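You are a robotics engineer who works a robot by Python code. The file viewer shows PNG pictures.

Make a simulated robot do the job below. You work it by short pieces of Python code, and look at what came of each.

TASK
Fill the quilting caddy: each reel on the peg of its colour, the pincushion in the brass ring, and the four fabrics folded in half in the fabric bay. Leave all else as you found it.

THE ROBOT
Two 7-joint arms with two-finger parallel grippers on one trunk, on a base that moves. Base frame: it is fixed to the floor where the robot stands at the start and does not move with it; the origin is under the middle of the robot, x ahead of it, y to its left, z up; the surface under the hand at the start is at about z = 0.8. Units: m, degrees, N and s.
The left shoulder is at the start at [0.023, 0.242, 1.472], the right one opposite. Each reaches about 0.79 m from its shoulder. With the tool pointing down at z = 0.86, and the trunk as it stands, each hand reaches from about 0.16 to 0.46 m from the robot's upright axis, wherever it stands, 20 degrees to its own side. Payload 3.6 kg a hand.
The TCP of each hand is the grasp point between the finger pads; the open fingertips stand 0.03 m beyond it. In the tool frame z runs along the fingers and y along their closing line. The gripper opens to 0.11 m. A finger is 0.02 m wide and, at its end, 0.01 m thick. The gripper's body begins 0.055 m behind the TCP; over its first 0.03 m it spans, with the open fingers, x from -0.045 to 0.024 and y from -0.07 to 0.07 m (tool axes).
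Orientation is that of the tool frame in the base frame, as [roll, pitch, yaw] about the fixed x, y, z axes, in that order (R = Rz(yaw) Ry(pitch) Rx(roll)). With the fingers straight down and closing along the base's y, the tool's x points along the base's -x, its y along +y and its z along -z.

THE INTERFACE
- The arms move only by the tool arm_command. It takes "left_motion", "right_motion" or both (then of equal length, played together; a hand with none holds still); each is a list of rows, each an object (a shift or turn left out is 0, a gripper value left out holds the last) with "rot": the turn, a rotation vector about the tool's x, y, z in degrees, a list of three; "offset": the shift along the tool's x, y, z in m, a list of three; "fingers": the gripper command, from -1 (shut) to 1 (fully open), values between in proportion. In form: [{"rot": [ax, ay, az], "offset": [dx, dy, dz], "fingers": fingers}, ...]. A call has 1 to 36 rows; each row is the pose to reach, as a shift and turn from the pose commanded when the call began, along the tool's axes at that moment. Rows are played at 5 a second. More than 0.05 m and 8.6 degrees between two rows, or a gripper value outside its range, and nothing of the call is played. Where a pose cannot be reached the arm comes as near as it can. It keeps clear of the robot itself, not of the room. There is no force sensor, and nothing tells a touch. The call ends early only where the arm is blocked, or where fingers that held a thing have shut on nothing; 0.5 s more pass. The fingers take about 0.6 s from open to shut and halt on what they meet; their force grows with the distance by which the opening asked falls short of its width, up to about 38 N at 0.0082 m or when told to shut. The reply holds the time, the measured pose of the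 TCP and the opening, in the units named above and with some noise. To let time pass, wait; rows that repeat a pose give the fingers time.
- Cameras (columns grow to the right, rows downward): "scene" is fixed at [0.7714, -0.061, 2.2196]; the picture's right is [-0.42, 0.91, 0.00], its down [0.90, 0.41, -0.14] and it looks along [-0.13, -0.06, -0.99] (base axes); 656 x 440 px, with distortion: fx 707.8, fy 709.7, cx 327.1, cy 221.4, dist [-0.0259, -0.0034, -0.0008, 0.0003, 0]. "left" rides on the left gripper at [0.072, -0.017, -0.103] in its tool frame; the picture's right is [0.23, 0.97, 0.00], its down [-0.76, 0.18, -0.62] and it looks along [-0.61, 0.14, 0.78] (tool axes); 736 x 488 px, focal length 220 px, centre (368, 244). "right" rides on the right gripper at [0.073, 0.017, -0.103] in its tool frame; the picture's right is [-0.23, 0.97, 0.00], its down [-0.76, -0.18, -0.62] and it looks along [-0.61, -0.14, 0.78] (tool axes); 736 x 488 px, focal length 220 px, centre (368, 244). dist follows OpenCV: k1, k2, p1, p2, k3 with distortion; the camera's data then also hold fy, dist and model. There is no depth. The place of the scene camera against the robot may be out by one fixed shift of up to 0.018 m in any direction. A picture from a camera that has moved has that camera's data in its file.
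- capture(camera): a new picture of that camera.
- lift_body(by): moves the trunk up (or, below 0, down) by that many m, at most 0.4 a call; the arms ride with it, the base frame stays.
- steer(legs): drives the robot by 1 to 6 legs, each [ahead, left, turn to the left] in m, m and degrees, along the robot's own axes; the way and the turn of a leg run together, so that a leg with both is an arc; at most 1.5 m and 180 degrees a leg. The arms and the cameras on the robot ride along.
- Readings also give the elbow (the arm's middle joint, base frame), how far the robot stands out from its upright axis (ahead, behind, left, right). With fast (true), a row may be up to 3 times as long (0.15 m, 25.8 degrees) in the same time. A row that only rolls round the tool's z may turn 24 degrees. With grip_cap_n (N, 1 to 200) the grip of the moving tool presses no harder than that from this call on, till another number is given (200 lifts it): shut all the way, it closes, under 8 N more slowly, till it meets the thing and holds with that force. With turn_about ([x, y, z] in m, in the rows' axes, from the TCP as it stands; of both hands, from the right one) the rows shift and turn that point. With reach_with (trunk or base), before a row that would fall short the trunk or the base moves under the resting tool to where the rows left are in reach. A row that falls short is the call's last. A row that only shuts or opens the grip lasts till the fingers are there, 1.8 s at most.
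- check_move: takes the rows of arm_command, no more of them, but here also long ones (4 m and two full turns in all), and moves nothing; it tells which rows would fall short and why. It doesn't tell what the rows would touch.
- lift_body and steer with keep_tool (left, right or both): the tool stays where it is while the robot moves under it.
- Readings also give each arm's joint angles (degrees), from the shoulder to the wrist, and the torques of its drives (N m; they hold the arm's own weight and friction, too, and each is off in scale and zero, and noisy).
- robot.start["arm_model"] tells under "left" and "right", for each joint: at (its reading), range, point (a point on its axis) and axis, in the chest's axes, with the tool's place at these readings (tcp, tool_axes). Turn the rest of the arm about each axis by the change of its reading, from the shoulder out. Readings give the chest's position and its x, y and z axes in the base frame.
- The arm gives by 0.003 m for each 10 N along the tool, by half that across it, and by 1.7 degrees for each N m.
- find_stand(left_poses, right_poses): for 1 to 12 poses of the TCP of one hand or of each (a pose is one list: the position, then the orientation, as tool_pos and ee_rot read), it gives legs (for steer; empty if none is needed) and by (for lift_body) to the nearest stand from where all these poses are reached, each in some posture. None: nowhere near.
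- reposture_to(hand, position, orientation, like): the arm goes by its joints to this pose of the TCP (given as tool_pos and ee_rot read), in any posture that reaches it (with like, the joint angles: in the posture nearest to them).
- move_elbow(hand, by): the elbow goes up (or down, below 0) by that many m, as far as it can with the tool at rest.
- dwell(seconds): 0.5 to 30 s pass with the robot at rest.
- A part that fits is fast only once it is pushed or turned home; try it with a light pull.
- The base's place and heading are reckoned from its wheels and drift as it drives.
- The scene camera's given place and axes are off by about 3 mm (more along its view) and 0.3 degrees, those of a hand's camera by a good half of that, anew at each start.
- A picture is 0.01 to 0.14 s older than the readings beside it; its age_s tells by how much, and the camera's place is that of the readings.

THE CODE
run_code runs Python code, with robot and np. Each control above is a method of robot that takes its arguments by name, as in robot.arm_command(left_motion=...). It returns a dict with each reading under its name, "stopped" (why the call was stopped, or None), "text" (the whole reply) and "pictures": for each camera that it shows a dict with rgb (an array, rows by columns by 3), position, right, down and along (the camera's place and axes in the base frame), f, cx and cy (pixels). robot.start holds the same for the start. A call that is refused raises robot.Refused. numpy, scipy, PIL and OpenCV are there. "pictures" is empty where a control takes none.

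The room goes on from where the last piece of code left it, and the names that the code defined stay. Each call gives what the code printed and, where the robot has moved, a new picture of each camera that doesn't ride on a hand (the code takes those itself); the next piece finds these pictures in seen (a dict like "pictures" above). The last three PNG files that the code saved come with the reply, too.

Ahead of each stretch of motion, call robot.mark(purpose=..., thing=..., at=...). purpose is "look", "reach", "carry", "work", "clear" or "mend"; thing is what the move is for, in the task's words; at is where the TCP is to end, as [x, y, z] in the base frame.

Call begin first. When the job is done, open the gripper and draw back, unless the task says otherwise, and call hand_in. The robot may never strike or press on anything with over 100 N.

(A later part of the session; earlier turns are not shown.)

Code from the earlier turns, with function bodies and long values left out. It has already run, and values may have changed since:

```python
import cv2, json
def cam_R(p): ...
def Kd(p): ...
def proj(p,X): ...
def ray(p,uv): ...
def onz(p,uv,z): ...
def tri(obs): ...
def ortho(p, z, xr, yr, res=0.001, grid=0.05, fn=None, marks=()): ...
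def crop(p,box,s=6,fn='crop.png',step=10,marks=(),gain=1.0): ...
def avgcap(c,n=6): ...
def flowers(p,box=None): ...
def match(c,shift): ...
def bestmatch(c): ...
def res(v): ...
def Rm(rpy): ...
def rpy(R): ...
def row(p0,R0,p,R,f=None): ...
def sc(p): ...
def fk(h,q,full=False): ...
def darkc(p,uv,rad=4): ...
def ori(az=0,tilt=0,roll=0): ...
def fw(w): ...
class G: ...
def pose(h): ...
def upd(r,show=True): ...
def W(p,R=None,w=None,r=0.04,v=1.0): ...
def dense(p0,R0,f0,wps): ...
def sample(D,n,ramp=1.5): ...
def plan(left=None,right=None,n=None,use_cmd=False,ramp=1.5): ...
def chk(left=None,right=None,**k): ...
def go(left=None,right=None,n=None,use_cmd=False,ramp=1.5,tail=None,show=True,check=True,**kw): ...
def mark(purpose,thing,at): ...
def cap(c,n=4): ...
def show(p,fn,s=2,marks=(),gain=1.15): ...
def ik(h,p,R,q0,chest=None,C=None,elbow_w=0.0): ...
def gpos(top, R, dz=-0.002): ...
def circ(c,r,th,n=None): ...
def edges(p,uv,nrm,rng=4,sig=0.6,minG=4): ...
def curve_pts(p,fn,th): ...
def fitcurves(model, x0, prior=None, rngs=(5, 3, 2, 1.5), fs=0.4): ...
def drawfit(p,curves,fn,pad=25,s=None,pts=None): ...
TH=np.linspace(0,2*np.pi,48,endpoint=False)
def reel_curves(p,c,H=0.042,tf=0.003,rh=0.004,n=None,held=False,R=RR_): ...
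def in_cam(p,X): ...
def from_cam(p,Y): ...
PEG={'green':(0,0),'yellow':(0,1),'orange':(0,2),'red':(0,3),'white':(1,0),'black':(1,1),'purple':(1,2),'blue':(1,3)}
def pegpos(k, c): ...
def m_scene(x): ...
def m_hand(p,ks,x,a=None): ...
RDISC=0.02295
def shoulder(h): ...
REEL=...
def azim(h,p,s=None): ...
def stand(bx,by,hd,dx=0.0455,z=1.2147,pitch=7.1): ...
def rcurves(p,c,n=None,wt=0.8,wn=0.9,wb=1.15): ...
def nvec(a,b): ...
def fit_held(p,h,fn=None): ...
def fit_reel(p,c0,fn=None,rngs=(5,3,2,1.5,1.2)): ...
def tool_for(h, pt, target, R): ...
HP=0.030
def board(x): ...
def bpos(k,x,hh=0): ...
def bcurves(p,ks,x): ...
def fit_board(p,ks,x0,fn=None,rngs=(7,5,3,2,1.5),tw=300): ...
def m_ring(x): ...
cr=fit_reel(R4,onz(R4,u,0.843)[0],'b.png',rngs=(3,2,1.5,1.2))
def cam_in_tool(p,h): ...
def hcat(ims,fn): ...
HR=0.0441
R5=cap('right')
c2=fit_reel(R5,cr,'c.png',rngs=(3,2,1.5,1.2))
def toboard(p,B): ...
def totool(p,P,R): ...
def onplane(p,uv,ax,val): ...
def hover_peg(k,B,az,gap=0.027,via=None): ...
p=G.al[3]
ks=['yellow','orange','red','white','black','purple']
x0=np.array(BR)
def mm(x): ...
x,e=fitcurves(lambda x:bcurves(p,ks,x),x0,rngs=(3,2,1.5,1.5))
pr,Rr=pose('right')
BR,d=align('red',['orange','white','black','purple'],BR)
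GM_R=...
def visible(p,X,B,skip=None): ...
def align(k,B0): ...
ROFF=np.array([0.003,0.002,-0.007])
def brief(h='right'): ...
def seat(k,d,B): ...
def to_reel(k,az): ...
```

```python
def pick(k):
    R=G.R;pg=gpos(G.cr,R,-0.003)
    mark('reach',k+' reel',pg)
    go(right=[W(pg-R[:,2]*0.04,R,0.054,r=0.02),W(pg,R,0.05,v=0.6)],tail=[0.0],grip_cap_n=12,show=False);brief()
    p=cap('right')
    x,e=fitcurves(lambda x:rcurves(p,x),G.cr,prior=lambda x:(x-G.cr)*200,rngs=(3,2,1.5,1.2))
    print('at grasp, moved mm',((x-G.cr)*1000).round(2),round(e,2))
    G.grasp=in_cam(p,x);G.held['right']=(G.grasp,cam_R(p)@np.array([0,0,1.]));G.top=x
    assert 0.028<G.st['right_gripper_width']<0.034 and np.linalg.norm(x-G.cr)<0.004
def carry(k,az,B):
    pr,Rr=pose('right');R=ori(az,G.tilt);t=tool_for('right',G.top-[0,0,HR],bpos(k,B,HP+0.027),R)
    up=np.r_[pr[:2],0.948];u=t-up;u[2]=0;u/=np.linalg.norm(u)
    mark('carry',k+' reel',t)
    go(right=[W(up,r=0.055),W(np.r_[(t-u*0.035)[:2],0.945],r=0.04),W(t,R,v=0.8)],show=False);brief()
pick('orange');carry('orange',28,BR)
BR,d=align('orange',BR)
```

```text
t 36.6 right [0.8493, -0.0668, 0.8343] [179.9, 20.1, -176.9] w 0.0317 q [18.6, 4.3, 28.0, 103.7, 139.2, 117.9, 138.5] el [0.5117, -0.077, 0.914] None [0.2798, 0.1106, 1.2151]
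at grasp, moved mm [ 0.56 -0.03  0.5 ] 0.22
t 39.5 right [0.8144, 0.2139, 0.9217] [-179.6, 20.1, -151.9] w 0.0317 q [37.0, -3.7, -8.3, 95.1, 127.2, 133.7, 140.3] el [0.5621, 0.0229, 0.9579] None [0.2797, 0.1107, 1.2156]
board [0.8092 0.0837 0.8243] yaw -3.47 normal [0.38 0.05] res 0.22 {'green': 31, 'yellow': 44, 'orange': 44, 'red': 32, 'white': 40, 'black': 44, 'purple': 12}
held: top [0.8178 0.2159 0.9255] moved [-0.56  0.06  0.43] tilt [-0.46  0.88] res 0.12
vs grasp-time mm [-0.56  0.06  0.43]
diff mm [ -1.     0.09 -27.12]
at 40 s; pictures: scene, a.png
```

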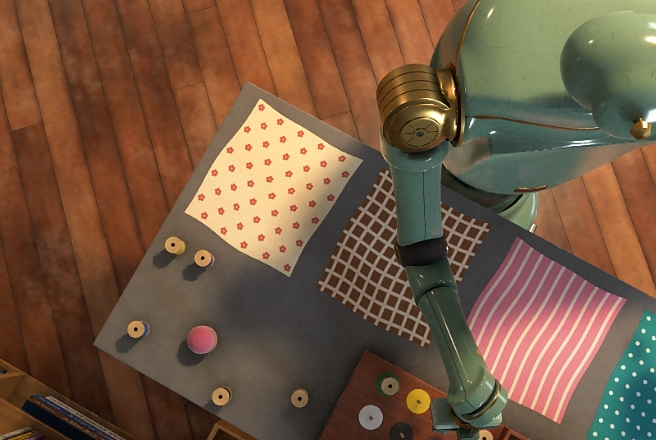

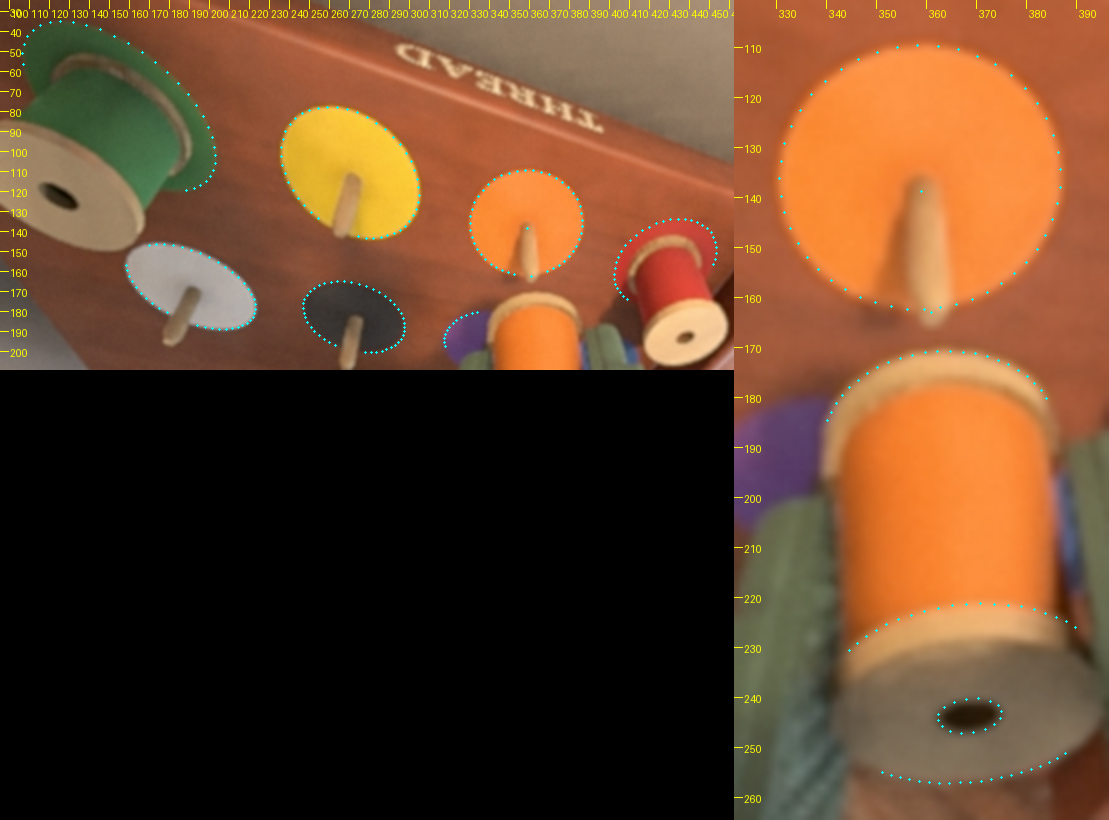

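```python
def seat(k,d,B):
    pr,Rr=pose('right');nn=board(B)[1][:,2];end=pr+d-nn*(HP-0.0004)
    mark('carry',k+' reel',end)
    go(right=[W(pr+d+nn*min(0.012,-d[2]*0.5),r=0.006,v=0.4),W(pr+d-nn*0.006,v=0.17,r=0),W(end,v=0.3)],show=False);brief()
    p=cap('right',3);c0=from_cam(p,G.held['right'][0]);c,n=fit_held(p,'right')
    print('foot vs disc mm',((c-n*HR-bpos(k,B))*1000).round(1))
    if np.linalg.norm(c-c0)>0.0025 or np.linalg.norm(n[:2])>0.05:
        show(p,'c.png');raise RuntimeError('reel shifted')
    G.placed.append(k);G.last=k
def release_rows(h,w,rows):
    return [{'fingers':fw(w)},{'fingers':fw(w)}]+rows
def go_release(h,w,wps):
    G.f[h]=fw(w);out,ends=plan(**{h:wps});out[h+'_motion']=release_rows(h,w,out[h+'_motion'])
    t=robot.check_move(**out)['text']
    if 'fall short' in t: raise RuntimeError(t)
    r=robot.arm_command(**out);G.cmd[h]=ends[h][:2];G.f[h]=float(ends[h][2]);upd(r,False)
def to_reel(k,az):
    pr,Rr=pose('right');R=ori(az,G.tilt);pg=gpos(REEL[k]+ROFF,R,-0.003);hv=pg-R[:,2]*0.07
    up=pr+[0,0,0.075];u=hv-up;u[2]=0;u/=np.linalg.norm(u)
    mark('reach',k+' reel',pg)
    go_release('right',0.042,[W(up,r=0.035),W(np.r_[(hv-u*0.06)[:2],0.935],r=0.05,w=0.056),W(hv,R)]);brief()
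    p=cap('right');G.R=R;G.hp=p
    u=darkc(p,proj(p,REEL[k]+ROFF)[0],7);u=darkc(p,u,5)
    G.cr=fit_reel(p,onz(p,u,0.838)[0],None,rngs=(3,2,1.5,1.2));print('offset',(G.cr-REEL[k]).round(4))
    I=drawfit(p,[f(t) for _,f,t in rcurves(p,G.cr,None,1.3,1.2,1.2)],None,pad=20,s=6)
    hcat([crop(p,(0,0,736,330),1,None,step=0),I],'b.png')
seat('orange',d,BR)
to_reel('white',3)
```

```text
t 41.2 right [0.813, 0.2142, 0.8649] [-179.7, 20.0, -152.0] w 0.0317 q [32.1, -7.5, -4.2, 90.1, 132.1, 117.9, 146.3] el [0.5331, 0.0269, 0.945] None [0.2797, 0.1106, 1.2153]
held: top [0.8172 0.2165 0.8685] moved [ 0.04  0.23 -0.01] tilt [-0.45  0.77] res 0.12
foot vs disc mm [0.3 0.5 0.2]
t 44.6 right [0.8773, -0.0613, 0.9004] [179.8, 19.6, -176.8] w 0.0558 q [25.8, 12.9, 22.5, 103.7, 133.5, 134.8, 133.7] el [0.5642, -0.097, 0.9351] None [0.2803, 0.1107, 1.2145]
reel [ 0.9054 -0.0591  0.8356] moved [ 2.4 -0.1 -2.4] res 0.19
offset [ 0.0044  0.0026 -0.0094]
at 45 s; pictures: scene, b.png
```

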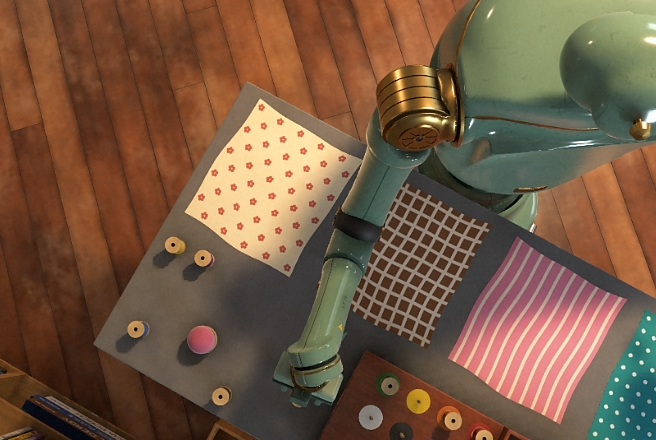

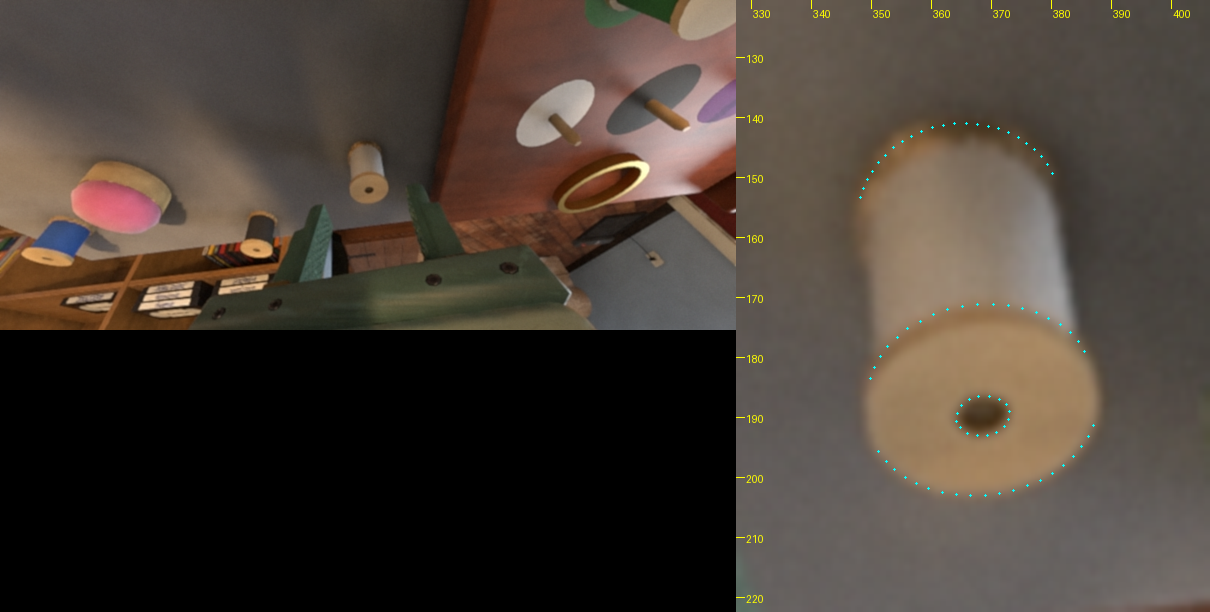

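```python
def fix_z(p,c,z=0.8377,w=0.75):
    v=c-p['position'];return c+v*((z-c[2])/v[2])*w
G.cr=fix_z(G.hp,G.cr);print(G.cr)
pick('white');print(G.top)
carry('white',18,BR)
BR,d=align('white',BR)
```

```text
[ 0.90389444 -0.05896967  0.83716681]
t 47.6 right [0.9013, -0.0586, 0.834] [179.9, 20.2, -177.1] w 0.0313 q [28.0, 5.7, 29.0, 90.8, 139.4, 111.7, 139.9] el [0.5571, -0.06, 0.933] None [0.2801, 0.1107, 1.2148]
at grasp, moved mm [ 0.64 -0.11  0.22] 0.28
[ 0.90453293 -0.05908121  0.83738253]
t 49.9 right [0.8763, 0.0795, 0.9207] [-179.9, 19.9, -162.0] w 0.0313 q [34.9, 6.3, 6.9, 98.1, 130.3, 135.6, 133.2] el [0.5842, -0.0359, 0.9521] None [0.2802, 0.1108, 1.2148]
board [0.809  0.0834 0.8246] yaw -3.51 normal [0.59 0.02] res 0.2 {'yellow': 32, 'orange': 32, 'red': 12, 'white': 45, 'black': 45, 'purple': 45, 'blue': 45}
held: top [0.8805 0.0807 0.924 ] moved [ 0.5   0.47 -0.31] tilt [1.39 1.05] res 0.13
vs grasp-time mm [ 0.5   0.47 -0.31]
diff mm [  0.    -0.66 -26.24]
at 50 s; pictures: scene, a.png
```

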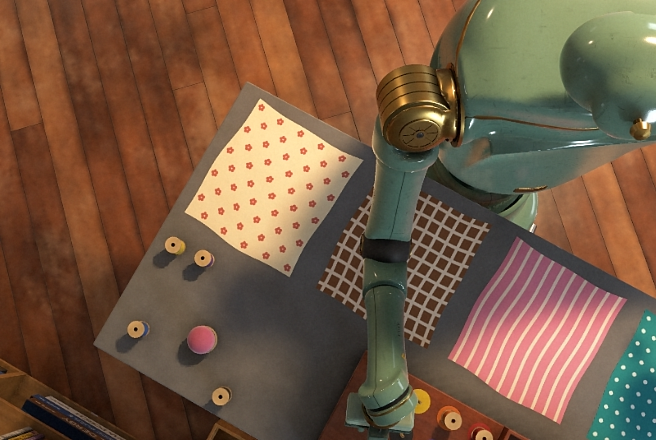

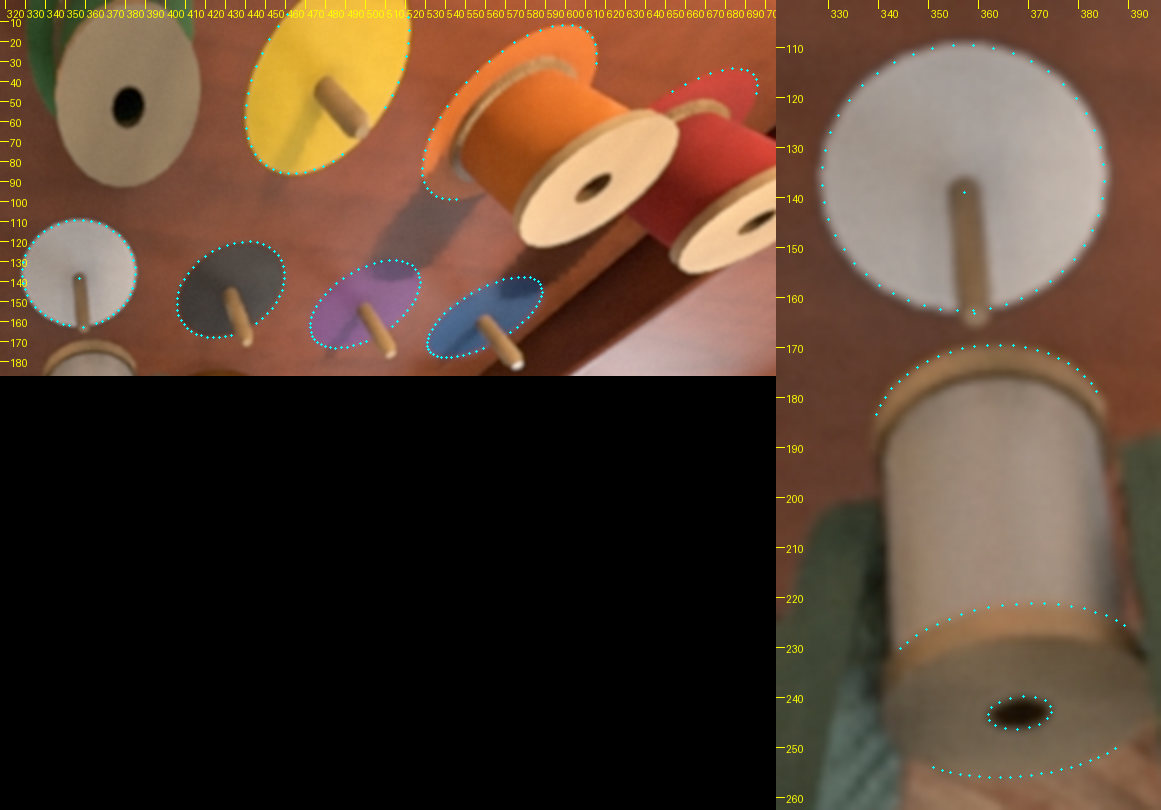

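```python
seat('white',d+[-0.0002,0,0],BR)
to_reel('black',-8)
```

```text
t 51.7 right [0.8762, 0.0783, 0.8651] [-179.9, 19.9, -162.0] w 0.0313 q [31.2, 0.8, 12.2, 93.2, 134.9, 119.8, 137.9] el [0.556, -0.0209, 0.9399] None [0.2803, 0.1107, 1.2152]
held: top [0.8799 0.0793 0.8688] moved [0.06 0.37 0.15] tilt [0.83 1.02] res 0.16
foot vs disc mm [ 0.4 -0.6  0.9]
t 54.9 right [0.9365, -0.1935, 0.901] [179.9, 20.1, 172.2] w 0.0558 q [35.8, 18.7, 40.8, 85.0, 134.7, 121.8, 130.1] el [0.614, -0.1112, 0.9699] None [0.2803, 0.1108, 1.2151]
reel [ 0.9641 -0.1969  0.8374] moved [ 0.7  0.1 -0.6] res 0.19
offset [ 0.0033  0.0027 -0.0076]
at 55 s; pictures: scene, b.png
```

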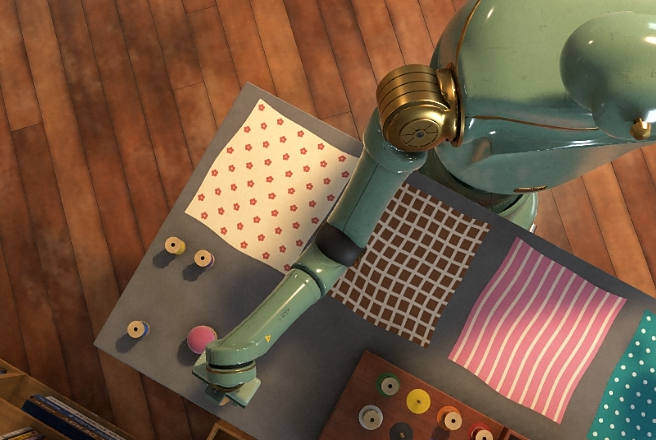

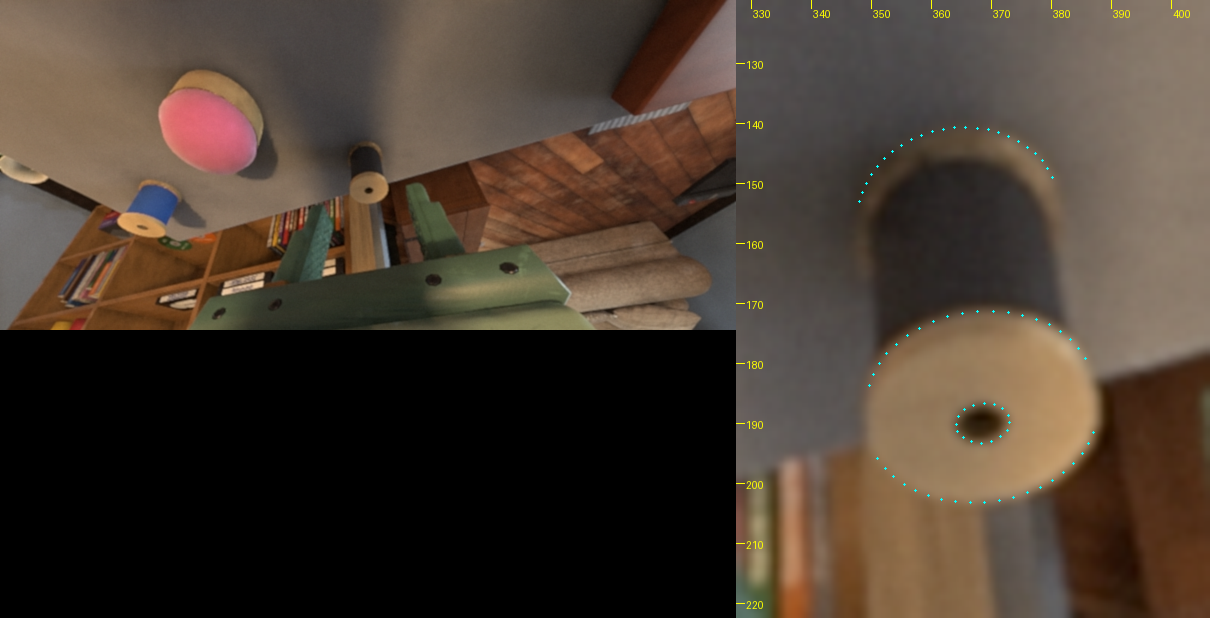

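```python
G.pin_pics=[G.hp]
G.cr=fix_z(G.hp,G.cr)
pick('black');print(G.top)
carry('black',23,BR)
BR,d=align('black',BR)
```

```text
t 57.9 right [0.9606, -0.1969, 0.8346] [-179.9, 20.1, 171.8] w 0.0317 q [39.6, 16.5, 46.4, 69.3, 139.8, 100.2, 137.4] el [0.6238, -0.0951, 0.9771] None [0.2801, 0.1106, 1.2152]
at grasp, moved mm [ 1.08 -1.03 -0.53] 0.18
[ 0.96497533 -0.1978878   0.83710652]
t 61.7 right [0.8796, 0.143, 0.9223] [179.9, 20.1, -157.2] w 0.0317 q [40.3, -2.3, 6.6, 90.5, 127.1, 129.4, 132.8] el [0.5821, 0.0172, 0.967] None [0.2804, 0.1109, 1.2148]
board [0.8092 0.0837 0.8246] yaw -3.54 normal [ 0.65 -0.02] res 0.21 {'green': 8, 'yellow': 30, 'orange': 31, 'red': 17, 'white': 31, 'black': 45, 'purple': 44, 'blue': 45}
held: top [0.8836 0.1447 0.9251] moved [-0.69 -0.11  0.56] tilt [0.02 0.32] res 0.11
vs grasp-time mm [-0.69 -0.11  0.56]
diff mm [ -0.41   0.69 -26.96]
at 62 s; pictures: scene, a.png
```

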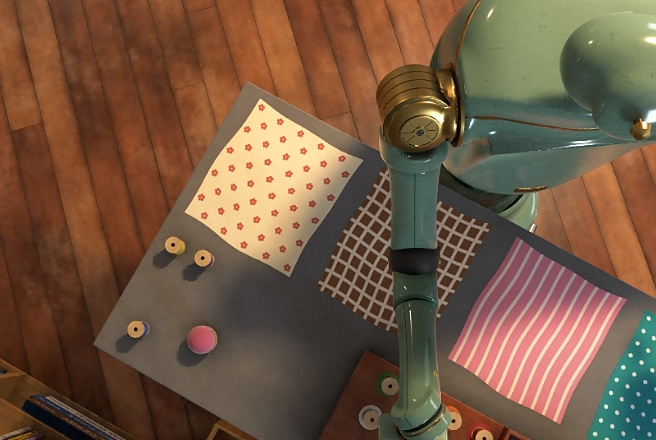

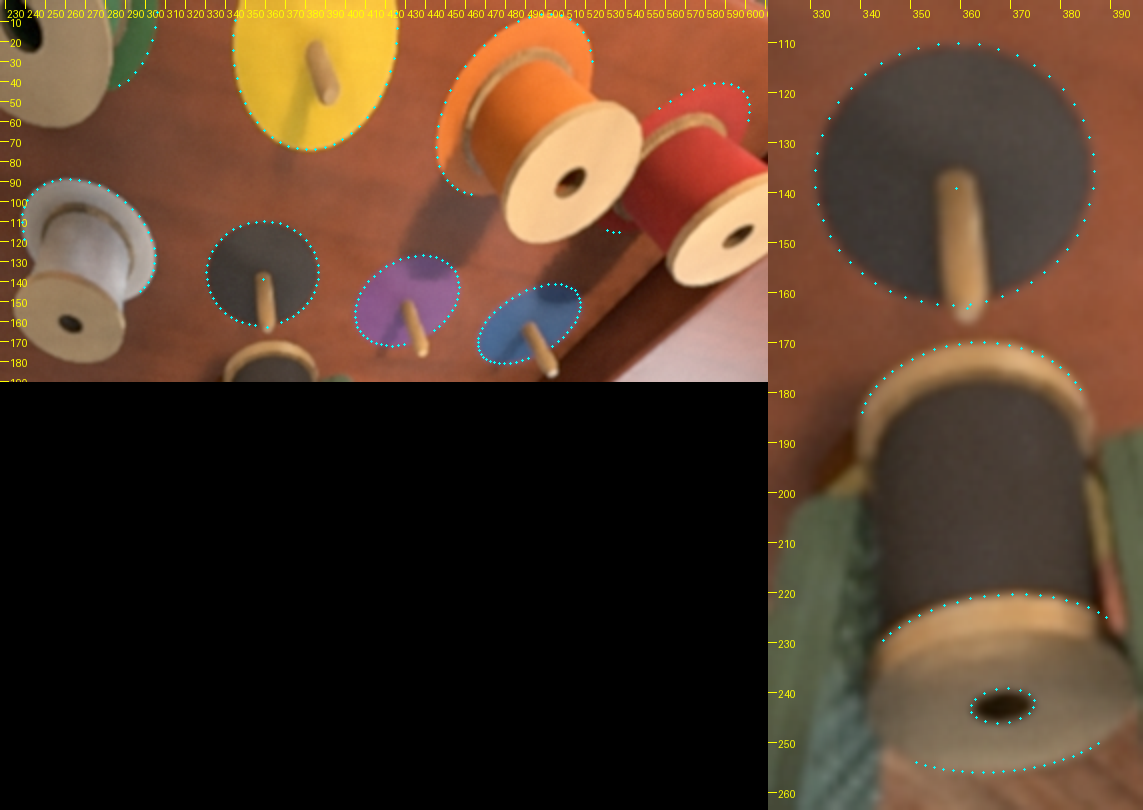

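```python
seat('black',d,BR)
to_reel('blue',-27)
```

```text
t 64.0 right [0.8785, 0.144, 0.8667] [180.0, 20.2, -157.2] w 0.0317 q [36.8, -6.6, 11.7, 85.8, 131.4, 114.4, 137.8] el [0.558, 0.0268, 0.957] None [0.2805, 0.1108, 1.2148]
held: top [0.8817 0.1454 0.8701] moved [-1.25 -0.26  1.06] tilt [-0.19  0.24] res 0.1
foot vs disc mm [-1.3 -0.   2.2]
t 68.9 right [0.8958, -0.3882, 0.9018] [-179.8, 20.0, 153.3] w 0.0565 q [42.6, 28.4, 68.7, 73.5, 125.6, 111.5, 123.2] el [0.644, -0.157, 1.0061] None [0.2804, 0.1106, 1.2151]
reel [ 0.9197 -0.4018  0.8378] moved [ 0.2 -0.4 -0.2] res 0.13
offset [ 0.0044  0.0011 -0.0072]
at 69 s; pictures: scene, b.png
```

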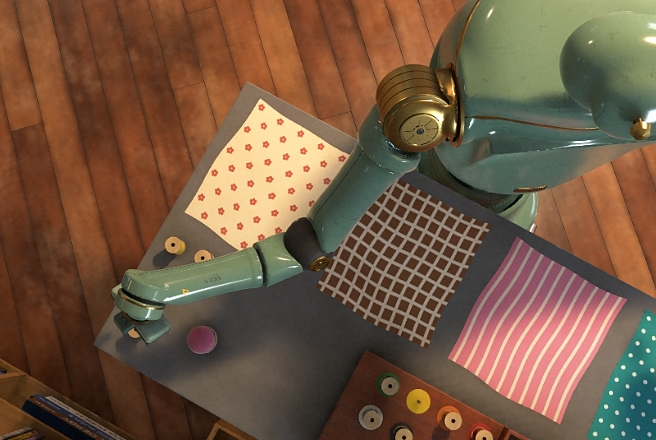

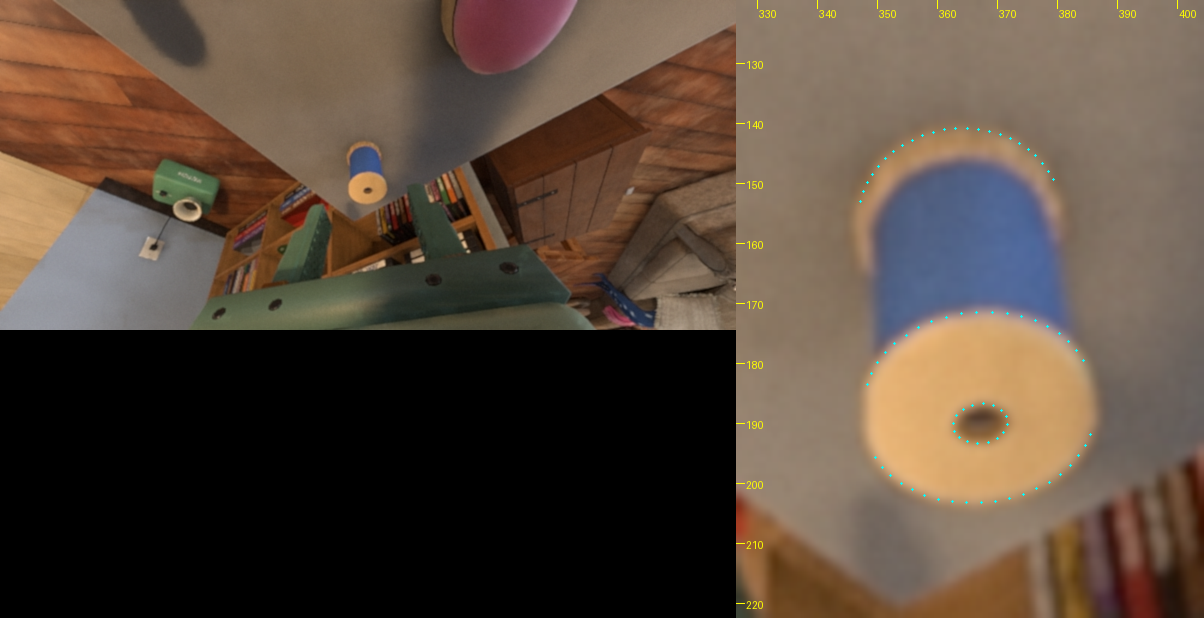

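```python
G.cr=fix_z(G.hp,G.cr)
pick('blue');print(G.top)
carry('blue',34,BR)
BR,d=align('blue',BR)
```

```text
t 71.6 right [0.9166, -0.4002, 0.8351] [180.0, 19.7, 152.7] w 0.0317 q [45.2, 31.5, 74.6, 54.7, 131.2, 89.9, 133.1] el [0.6519, -0.1691, 1.02] None [0.2804, 0.1105, 1.2151]
at grasp, moved mm [-0.17 -0.58  0.98] 0.1
[ 0.91959261 -0.40236084  0.8387031 ]
Traceback (most recent call last):
  File "code38", line 4, in <module>
    carry('blue',34,BR)
    ~~~~~^^^^^^^^^^^^^^
  File "code32", line 15, in carry
    go(right=[W(up,r=0.055),W(np.r_[(t-u*0.035)[:2],0.945],r=0.04),W(t,R,v=0.8)],show=False);brief()
    ~~^^^^^^^^^^^^^^^^^^^^^^^^^^^^^^^^^^^^^^^^^^^^^^^^^^^^^^^^^^^^^^^^^^^^^^^^^^^^^^^^^^^^^^
  File "code10", line 73, in go
    if 'fall short' in t and 'no row' not in t.lower(): raise RuntimeError('CHECK: '+t)
                                                        ^^^^^^^^^^^^^^^^^^^^^^^^^^^^^^^
RuntimeError: CHECK: right hand would fall short: row 16, 17, 18, 19, 20 (row 16: joint 2, 7 at its end (1 is at the shoulder); short by 0.034 m and 0.0 degrees; another posture of the arm reaches the last pose; with reach_with the robot looks for a place from which the rows are in reach)
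at 72 s; pictures: scene
```

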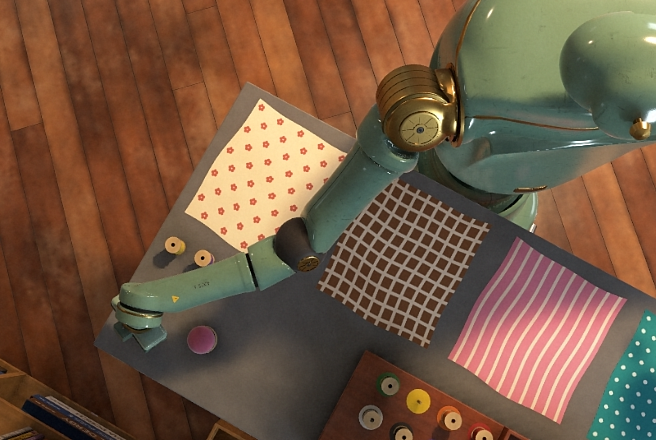

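```python
def carry_wps(k,az,B,azmid=None,mid=None):
    pr,Rr=pose('right');R=ori(az,G.tilt);t=tool_for('right',G.top-[0,0,HR],bpos(k,B,HP+0.027),R)
    up=np.r_[pr[:2],0.948];u=t-up;u[2]=0;u/=np.linalg.norm(u)
    w=[W(up,r=0.055)]
    if mid is not None: w.append(W(mid,ori(azmid,G.tilt),r=0.15))
    return w+[W(np.r_[(t-u*0.035)[:2],0.945],R,r=0.04),W(t,R,v=0.8)],t
for az in [25,34,45,55]:
    print(az);chk(right=carry_wps('blue',az,BR)[0])
```

```text
25
19 rows: every row is in reach
34
19 rows: every row is in reach
45
19 rows: every row is in reach
55
19 rows: every row is in reach
at 72 s; pictures: scene
```

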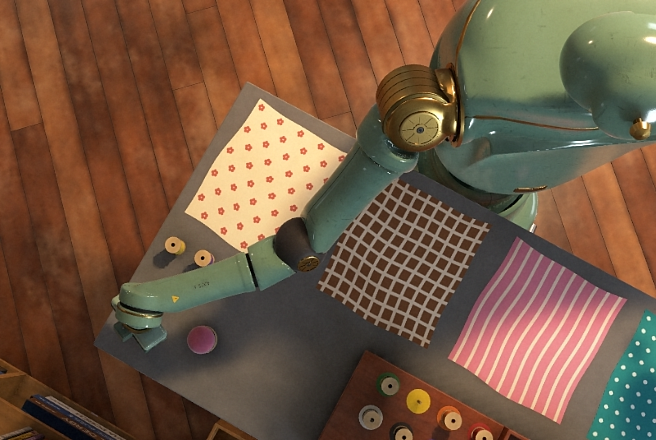

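```python
def carry(k,az,B):
    w,t=carry_wps(k,az,B);mark('carry',k+' reel',t);go(right=w,show=False);brief()
def to_reel(k,az):
    pr,Rr=pose('right');R=ori(az,G.tilt);pg=gpos(REEL[k]+ROFF,R,-0.003);hv=pg-R[:,2]*0.07
    up=pr+[0,0,0.075];u=hv-up;u[2]=0;u/=np.linalg.norm(u)
    mark('reach',k+' reel',pg)
    go_release('right',0.042,[W(up,r=0.035),W(np.r_[(hv-u*0.06)[:2],0.935],R,r=0.05,w=0.056),W(hv,R)]);brief()
    p=cap('right');G.R=R;G.hp=p
    u=darkc(p,proj(p,REEL[k]+ROFF)[0],7);u=darkc(p,u,5)
    G.cr=fit_reel(p,onz(p,u,0.838)[0],None,rngs=(3,2,1.5,1.2));print('offset',(G.cr-REEL[k]).round(4))
    I=drawfit(p,[f(t) for _,f,t in rcurves(p,G.cr,None,1.3,1.2,1.2)],None,pad=20,s=6)
    hcat([crop(p,(0,0,736,330),1,None,step=0),I],'b.png')
carry('blue',38,BR)
BR,d=align('blue',BR)
```

```text
t 76.0 right [0.8847, 0.2757, 0.9197] [180.0, 20.1, -141.8] w 0.0317 q [53.8, -14.0, 8.6, 64.6, 131.1, 109.8, 135.5] el [0.591, 0.0939, 1.026] None [0.2803, 0.1107, 1.2153]
board [0.8097 0.0835 0.8252] yaw -3.42 normal [0.32 0.04] res 0.17 {'red': 19, 'white': 8, 'black': 21, 'purple': 44, 'blue': 41}
held: top [0.8882 0.2784 0.9235] moved [-0.17  0.17  0.01] tilt [-0.27  0.1 ] res 0.13
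vs grasp-time mm [-0.17  0.17  0.01]
diff mm [  3.08  -1.33 -24.78]
at 76 s; pictures: scene, a.png
```

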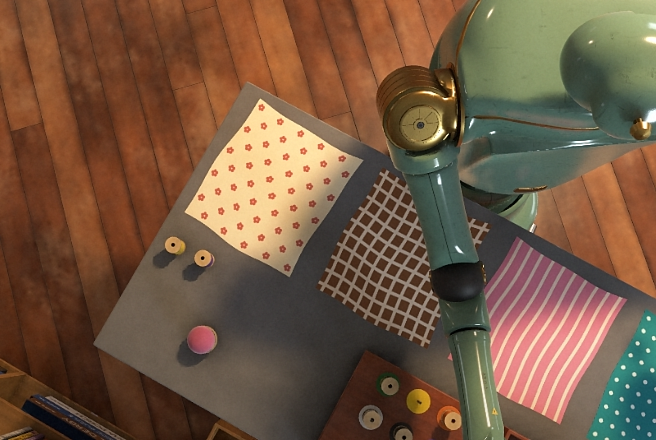

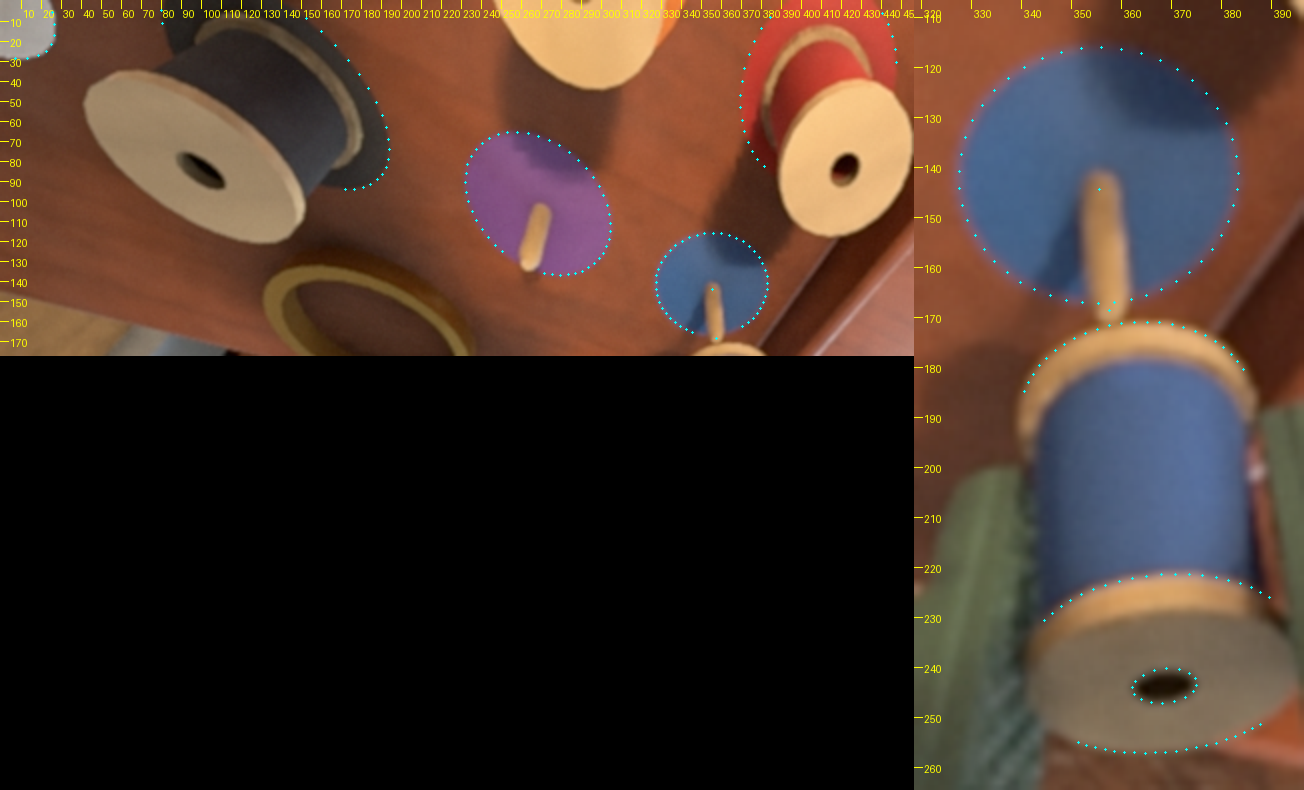

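```python
G.ring_pic=(G.al[3],BR.copy())
seat('blue',d,BR)
to_reel('purple',-28)
```

```text
t 77.7 right [0.8881, 0.274, 0.8658] [180.0, 20.1, -141.9] w 0.0317 q [52.2, -14.7, 13.0, 57.5, 134.5, 96.9, 139.8] el [0.5849, 0.0921, 1.019] None [0.2803, 0.1108, 1.2153]
held: top [0.8913 0.2766 0.8698] moved [-0.36  0.03  0.25] tilt [-0.32 -0.09] res 0.13
foot vs disc mm [ 0.2 -0.3  1.1]
t 82.1 right [0.719, -0.332, 0.9022] [-180.0, 19.9, 152.5] w 0.0554 q [2.3, 13.6, 67.1, 120.3, 137.0, 143.1, 122.5] el [0.4562, -0.1809, 0.916] None [0.2801, 0.1105, 1.2155]
reel [ 0.7416 -0.3455  0.8382] moved [-0.3  0.2  0.2] res 0.13
offset [ 0.0033  0.0006 -0.0068]
at 82 s; pictures: scene, b.png
```

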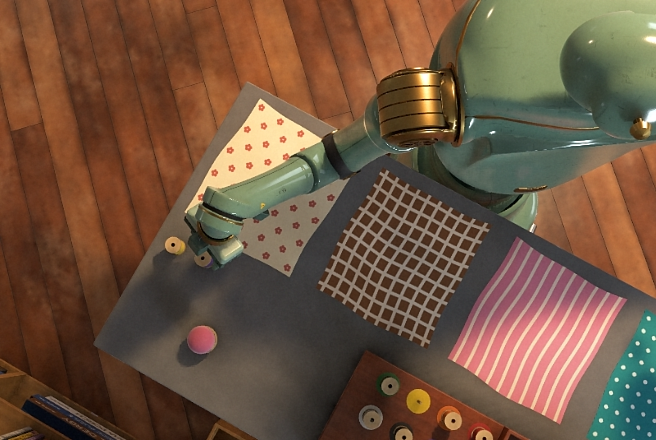

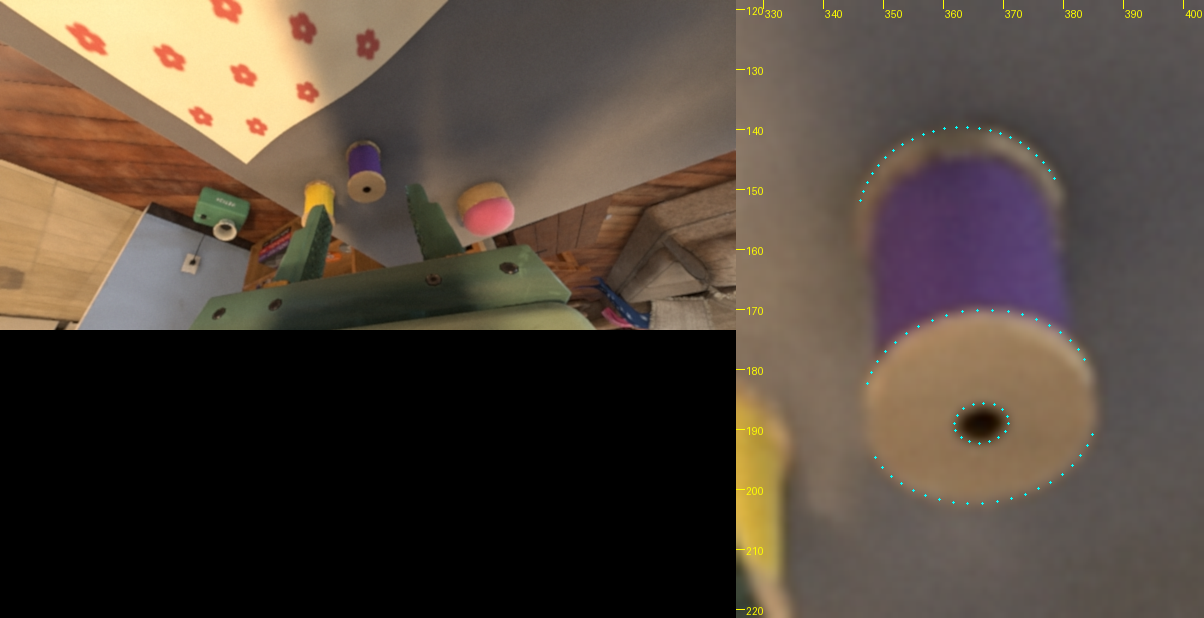

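```python
G.pin_pics.append(G.hp)
G.cr=fix_z(G.hp,G.cr)
pick('purple');print(G.top)
carry('purple',30,BR)
BR,d=align('purple',BR)
```

```text
t 85.3 right [0.7398, -0.3444, 0.8351] [-180.0, 20.1, 151.7] w 0.031 q [12.5, 7.6, 72.1, 108.2, 140.9, 120.6, 125.1] el [0.4851, -0.129, 0.909] None [0.2802, 0.1106, 1.2148]
at grasp, moved mm [ 1.06 -1.1  -0.04] 0.13
[ 0.74289172 -0.34676287  0.83777475]
t 89.2 right [0.8844, 0.2101, 0.9203] [-179.8, 19.7, -150.1] w 0.031 q [46.5, -5.4, 2.3, 78.3, 132.3, 121.1, 137.5] el [0.594, 0.0461, 0.9919] None [0.2802, 0.1107, 1.2153]
board [0.8096 0.0837 0.8249] yaw -3.51 normal [0.4  0.14] res 0.23 {'yellow': 16, 'orange': 13, 'red': 32, 'white': 31, 'black': 31, 'purple': 44, 'blue': 31}
held: top [0.8882 0.2122 0.9236] moved [-0.43 -0.11  0.38] tilt [0.19 0.44] res 0.08
vs grasp-time mm [-0.43 -0.11  0.38]
diff mm [ -0.57  -0.67 -25.33]
at 89 s; pictures: scene, a.png
```

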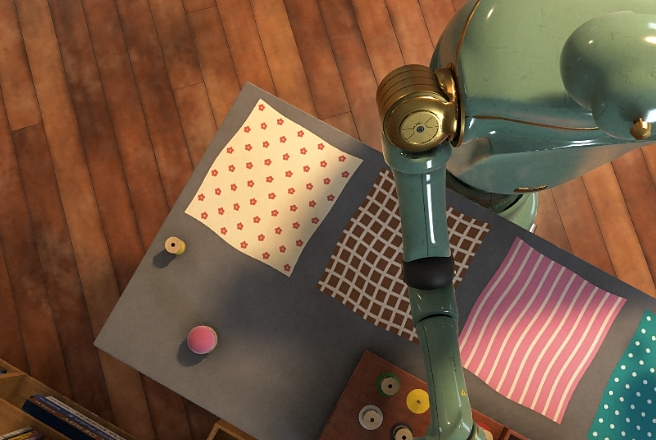

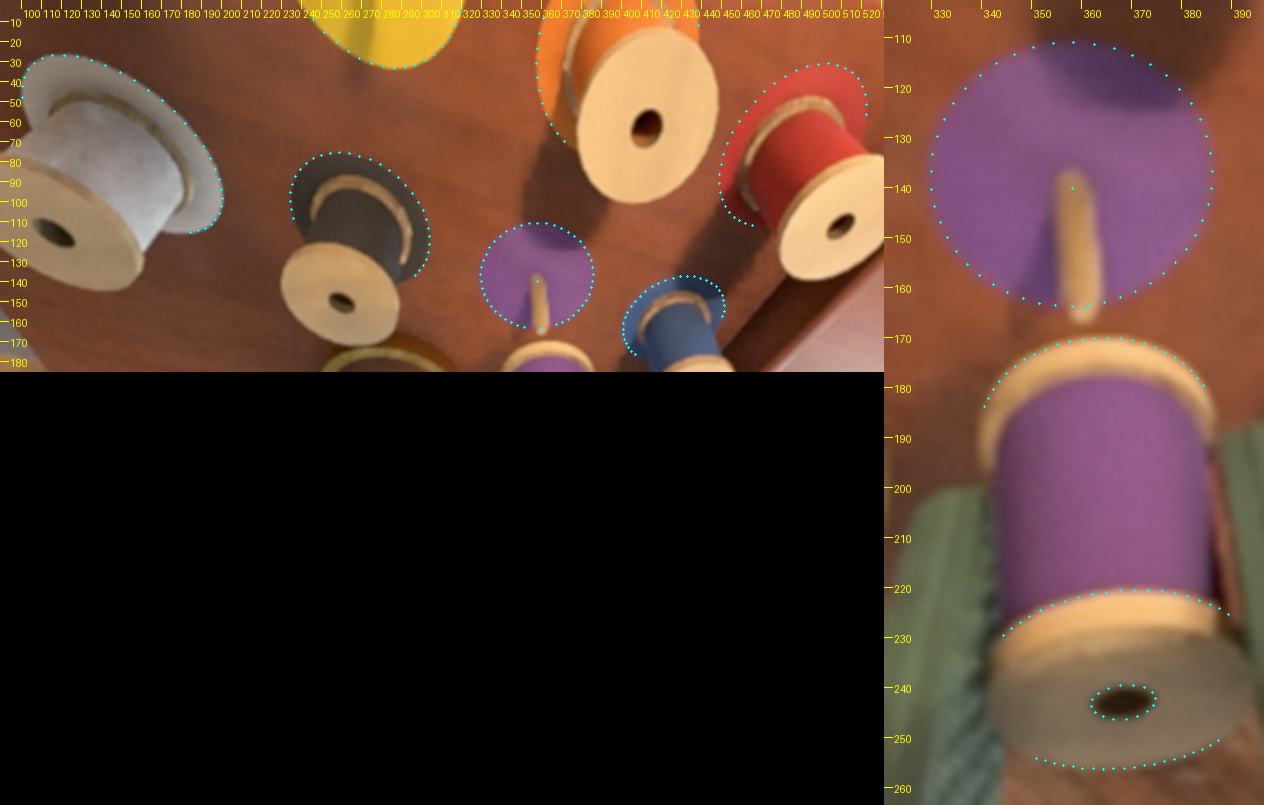

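```python
seat('purple',d,BR)
to_reel('yellow',-33)
```

```text
t 91.0 right [0.8839, 0.2097, 0.8659] [-179.8, 19.8, -150.1] w 0.031 q [43.3, -8.3, 7.1, 73.3, 135.4, 107.8, 141.5] el [0.575, 0.051, 0.9809] None [0.2803, 0.1108, 1.2153]
held: top [0.8876 0.2118 0.8692] moved [-0.39 -0.09  0.34] tilt [0.2  0.22] res 0.11
foot vs disc mm [-0.1  0.5  1.1]
t 95.5 right [0.7207, -0.3941, 0.8999] [179.8, 19.9, 147.1] w 0.0572 q [6.2, 18.3, 75.0, 110.4, 137.4, 138.3, 120.4] el [0.4841, -0.195, 0.925] None [0.2802, 0.1106, 1.2151]
reel [ 0.7431 -0.4099  0.838 ] moved [-0.1 -0.2  0. ] res 0.22
offset [ 0.0038  0.0002 -0.007 ]
at 95 s; pictures: scene, b.png
```

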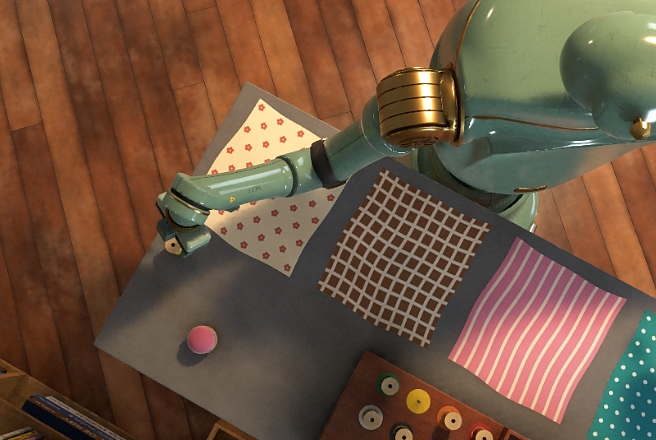

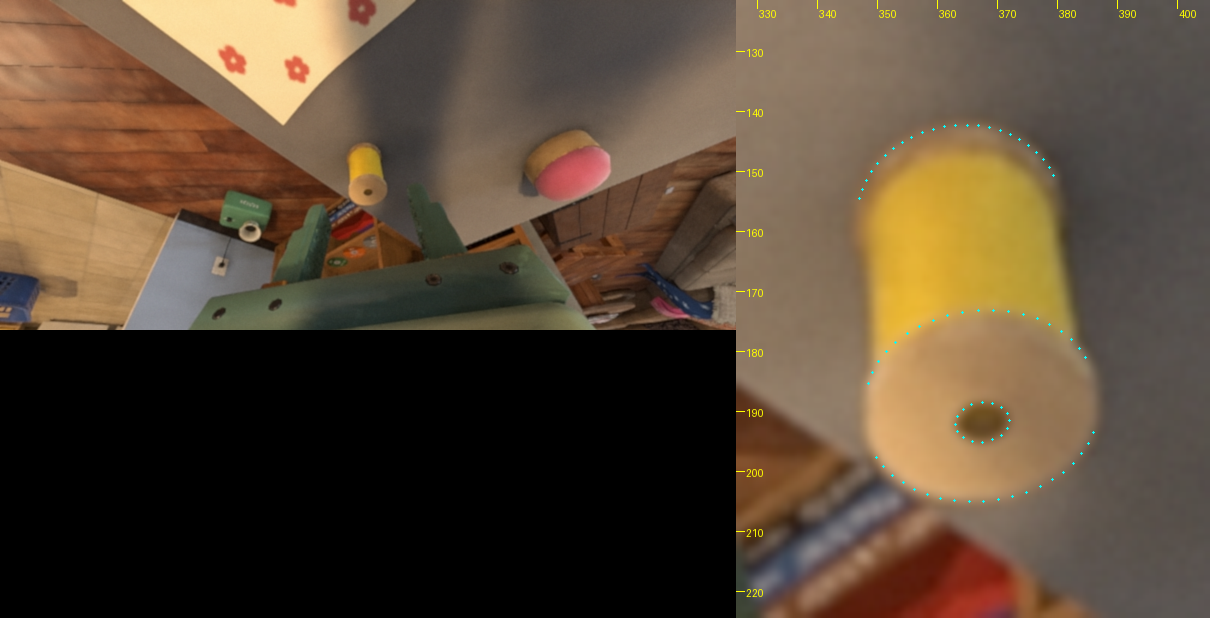

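```python
G.pin_pics.append(G.hp)
G.cr=fix_z(G.hp,G.cr)
pick('yellow');print(G.top)
carry('yellow',24,BR)
BR,d=align('yellow',BR)
```

```text
t 98.6 right [0.7407, -0.408, 0.8338] [-179.7, 20.2, 147.3] w 0.0306 q [15.3, 14.8, 79.2, 97.9, 141.6, 116.2, 123.8] el [0.5131, -0.158, 0.922] None [0.2802, 0.1105, 1.2152]
at grasp, moved mm [ 0.57 -0.82  0.04] 0.26
[ 0.74388976 -0.41085582  0.83781326]
t 102.5 right [0.8116, 0.1475, 0.9242] [179.9, 20.2, -156.4] w 0.0306 q [31.5, 3.4, -5.4, 106.0, 126.0, 142.4, 136.1] el [0.561, -0.024, 0.941] None [0.2804, 0.1107, 1.2147]
board [0.8089 0.0838 0.8241] yaw -3.49 normal [0.35 0.09] res 0.17 {'green': 31, 'yellow': 45, 'orange': 32, 'red': 28, 'white': 19, 'black': 9, 'purple': 12, 'blue': 23}
held: top [0.8162 0.1492 0.9289] moved [0.01 0.1  0.29] tilt [0.83 0.08] res 0.12
vs grasp-time mm [0.01 0.1  0.29]
diff mm [ -2.52   0.57 -30.82]
at 102 s; pictures: scene, a.png
```

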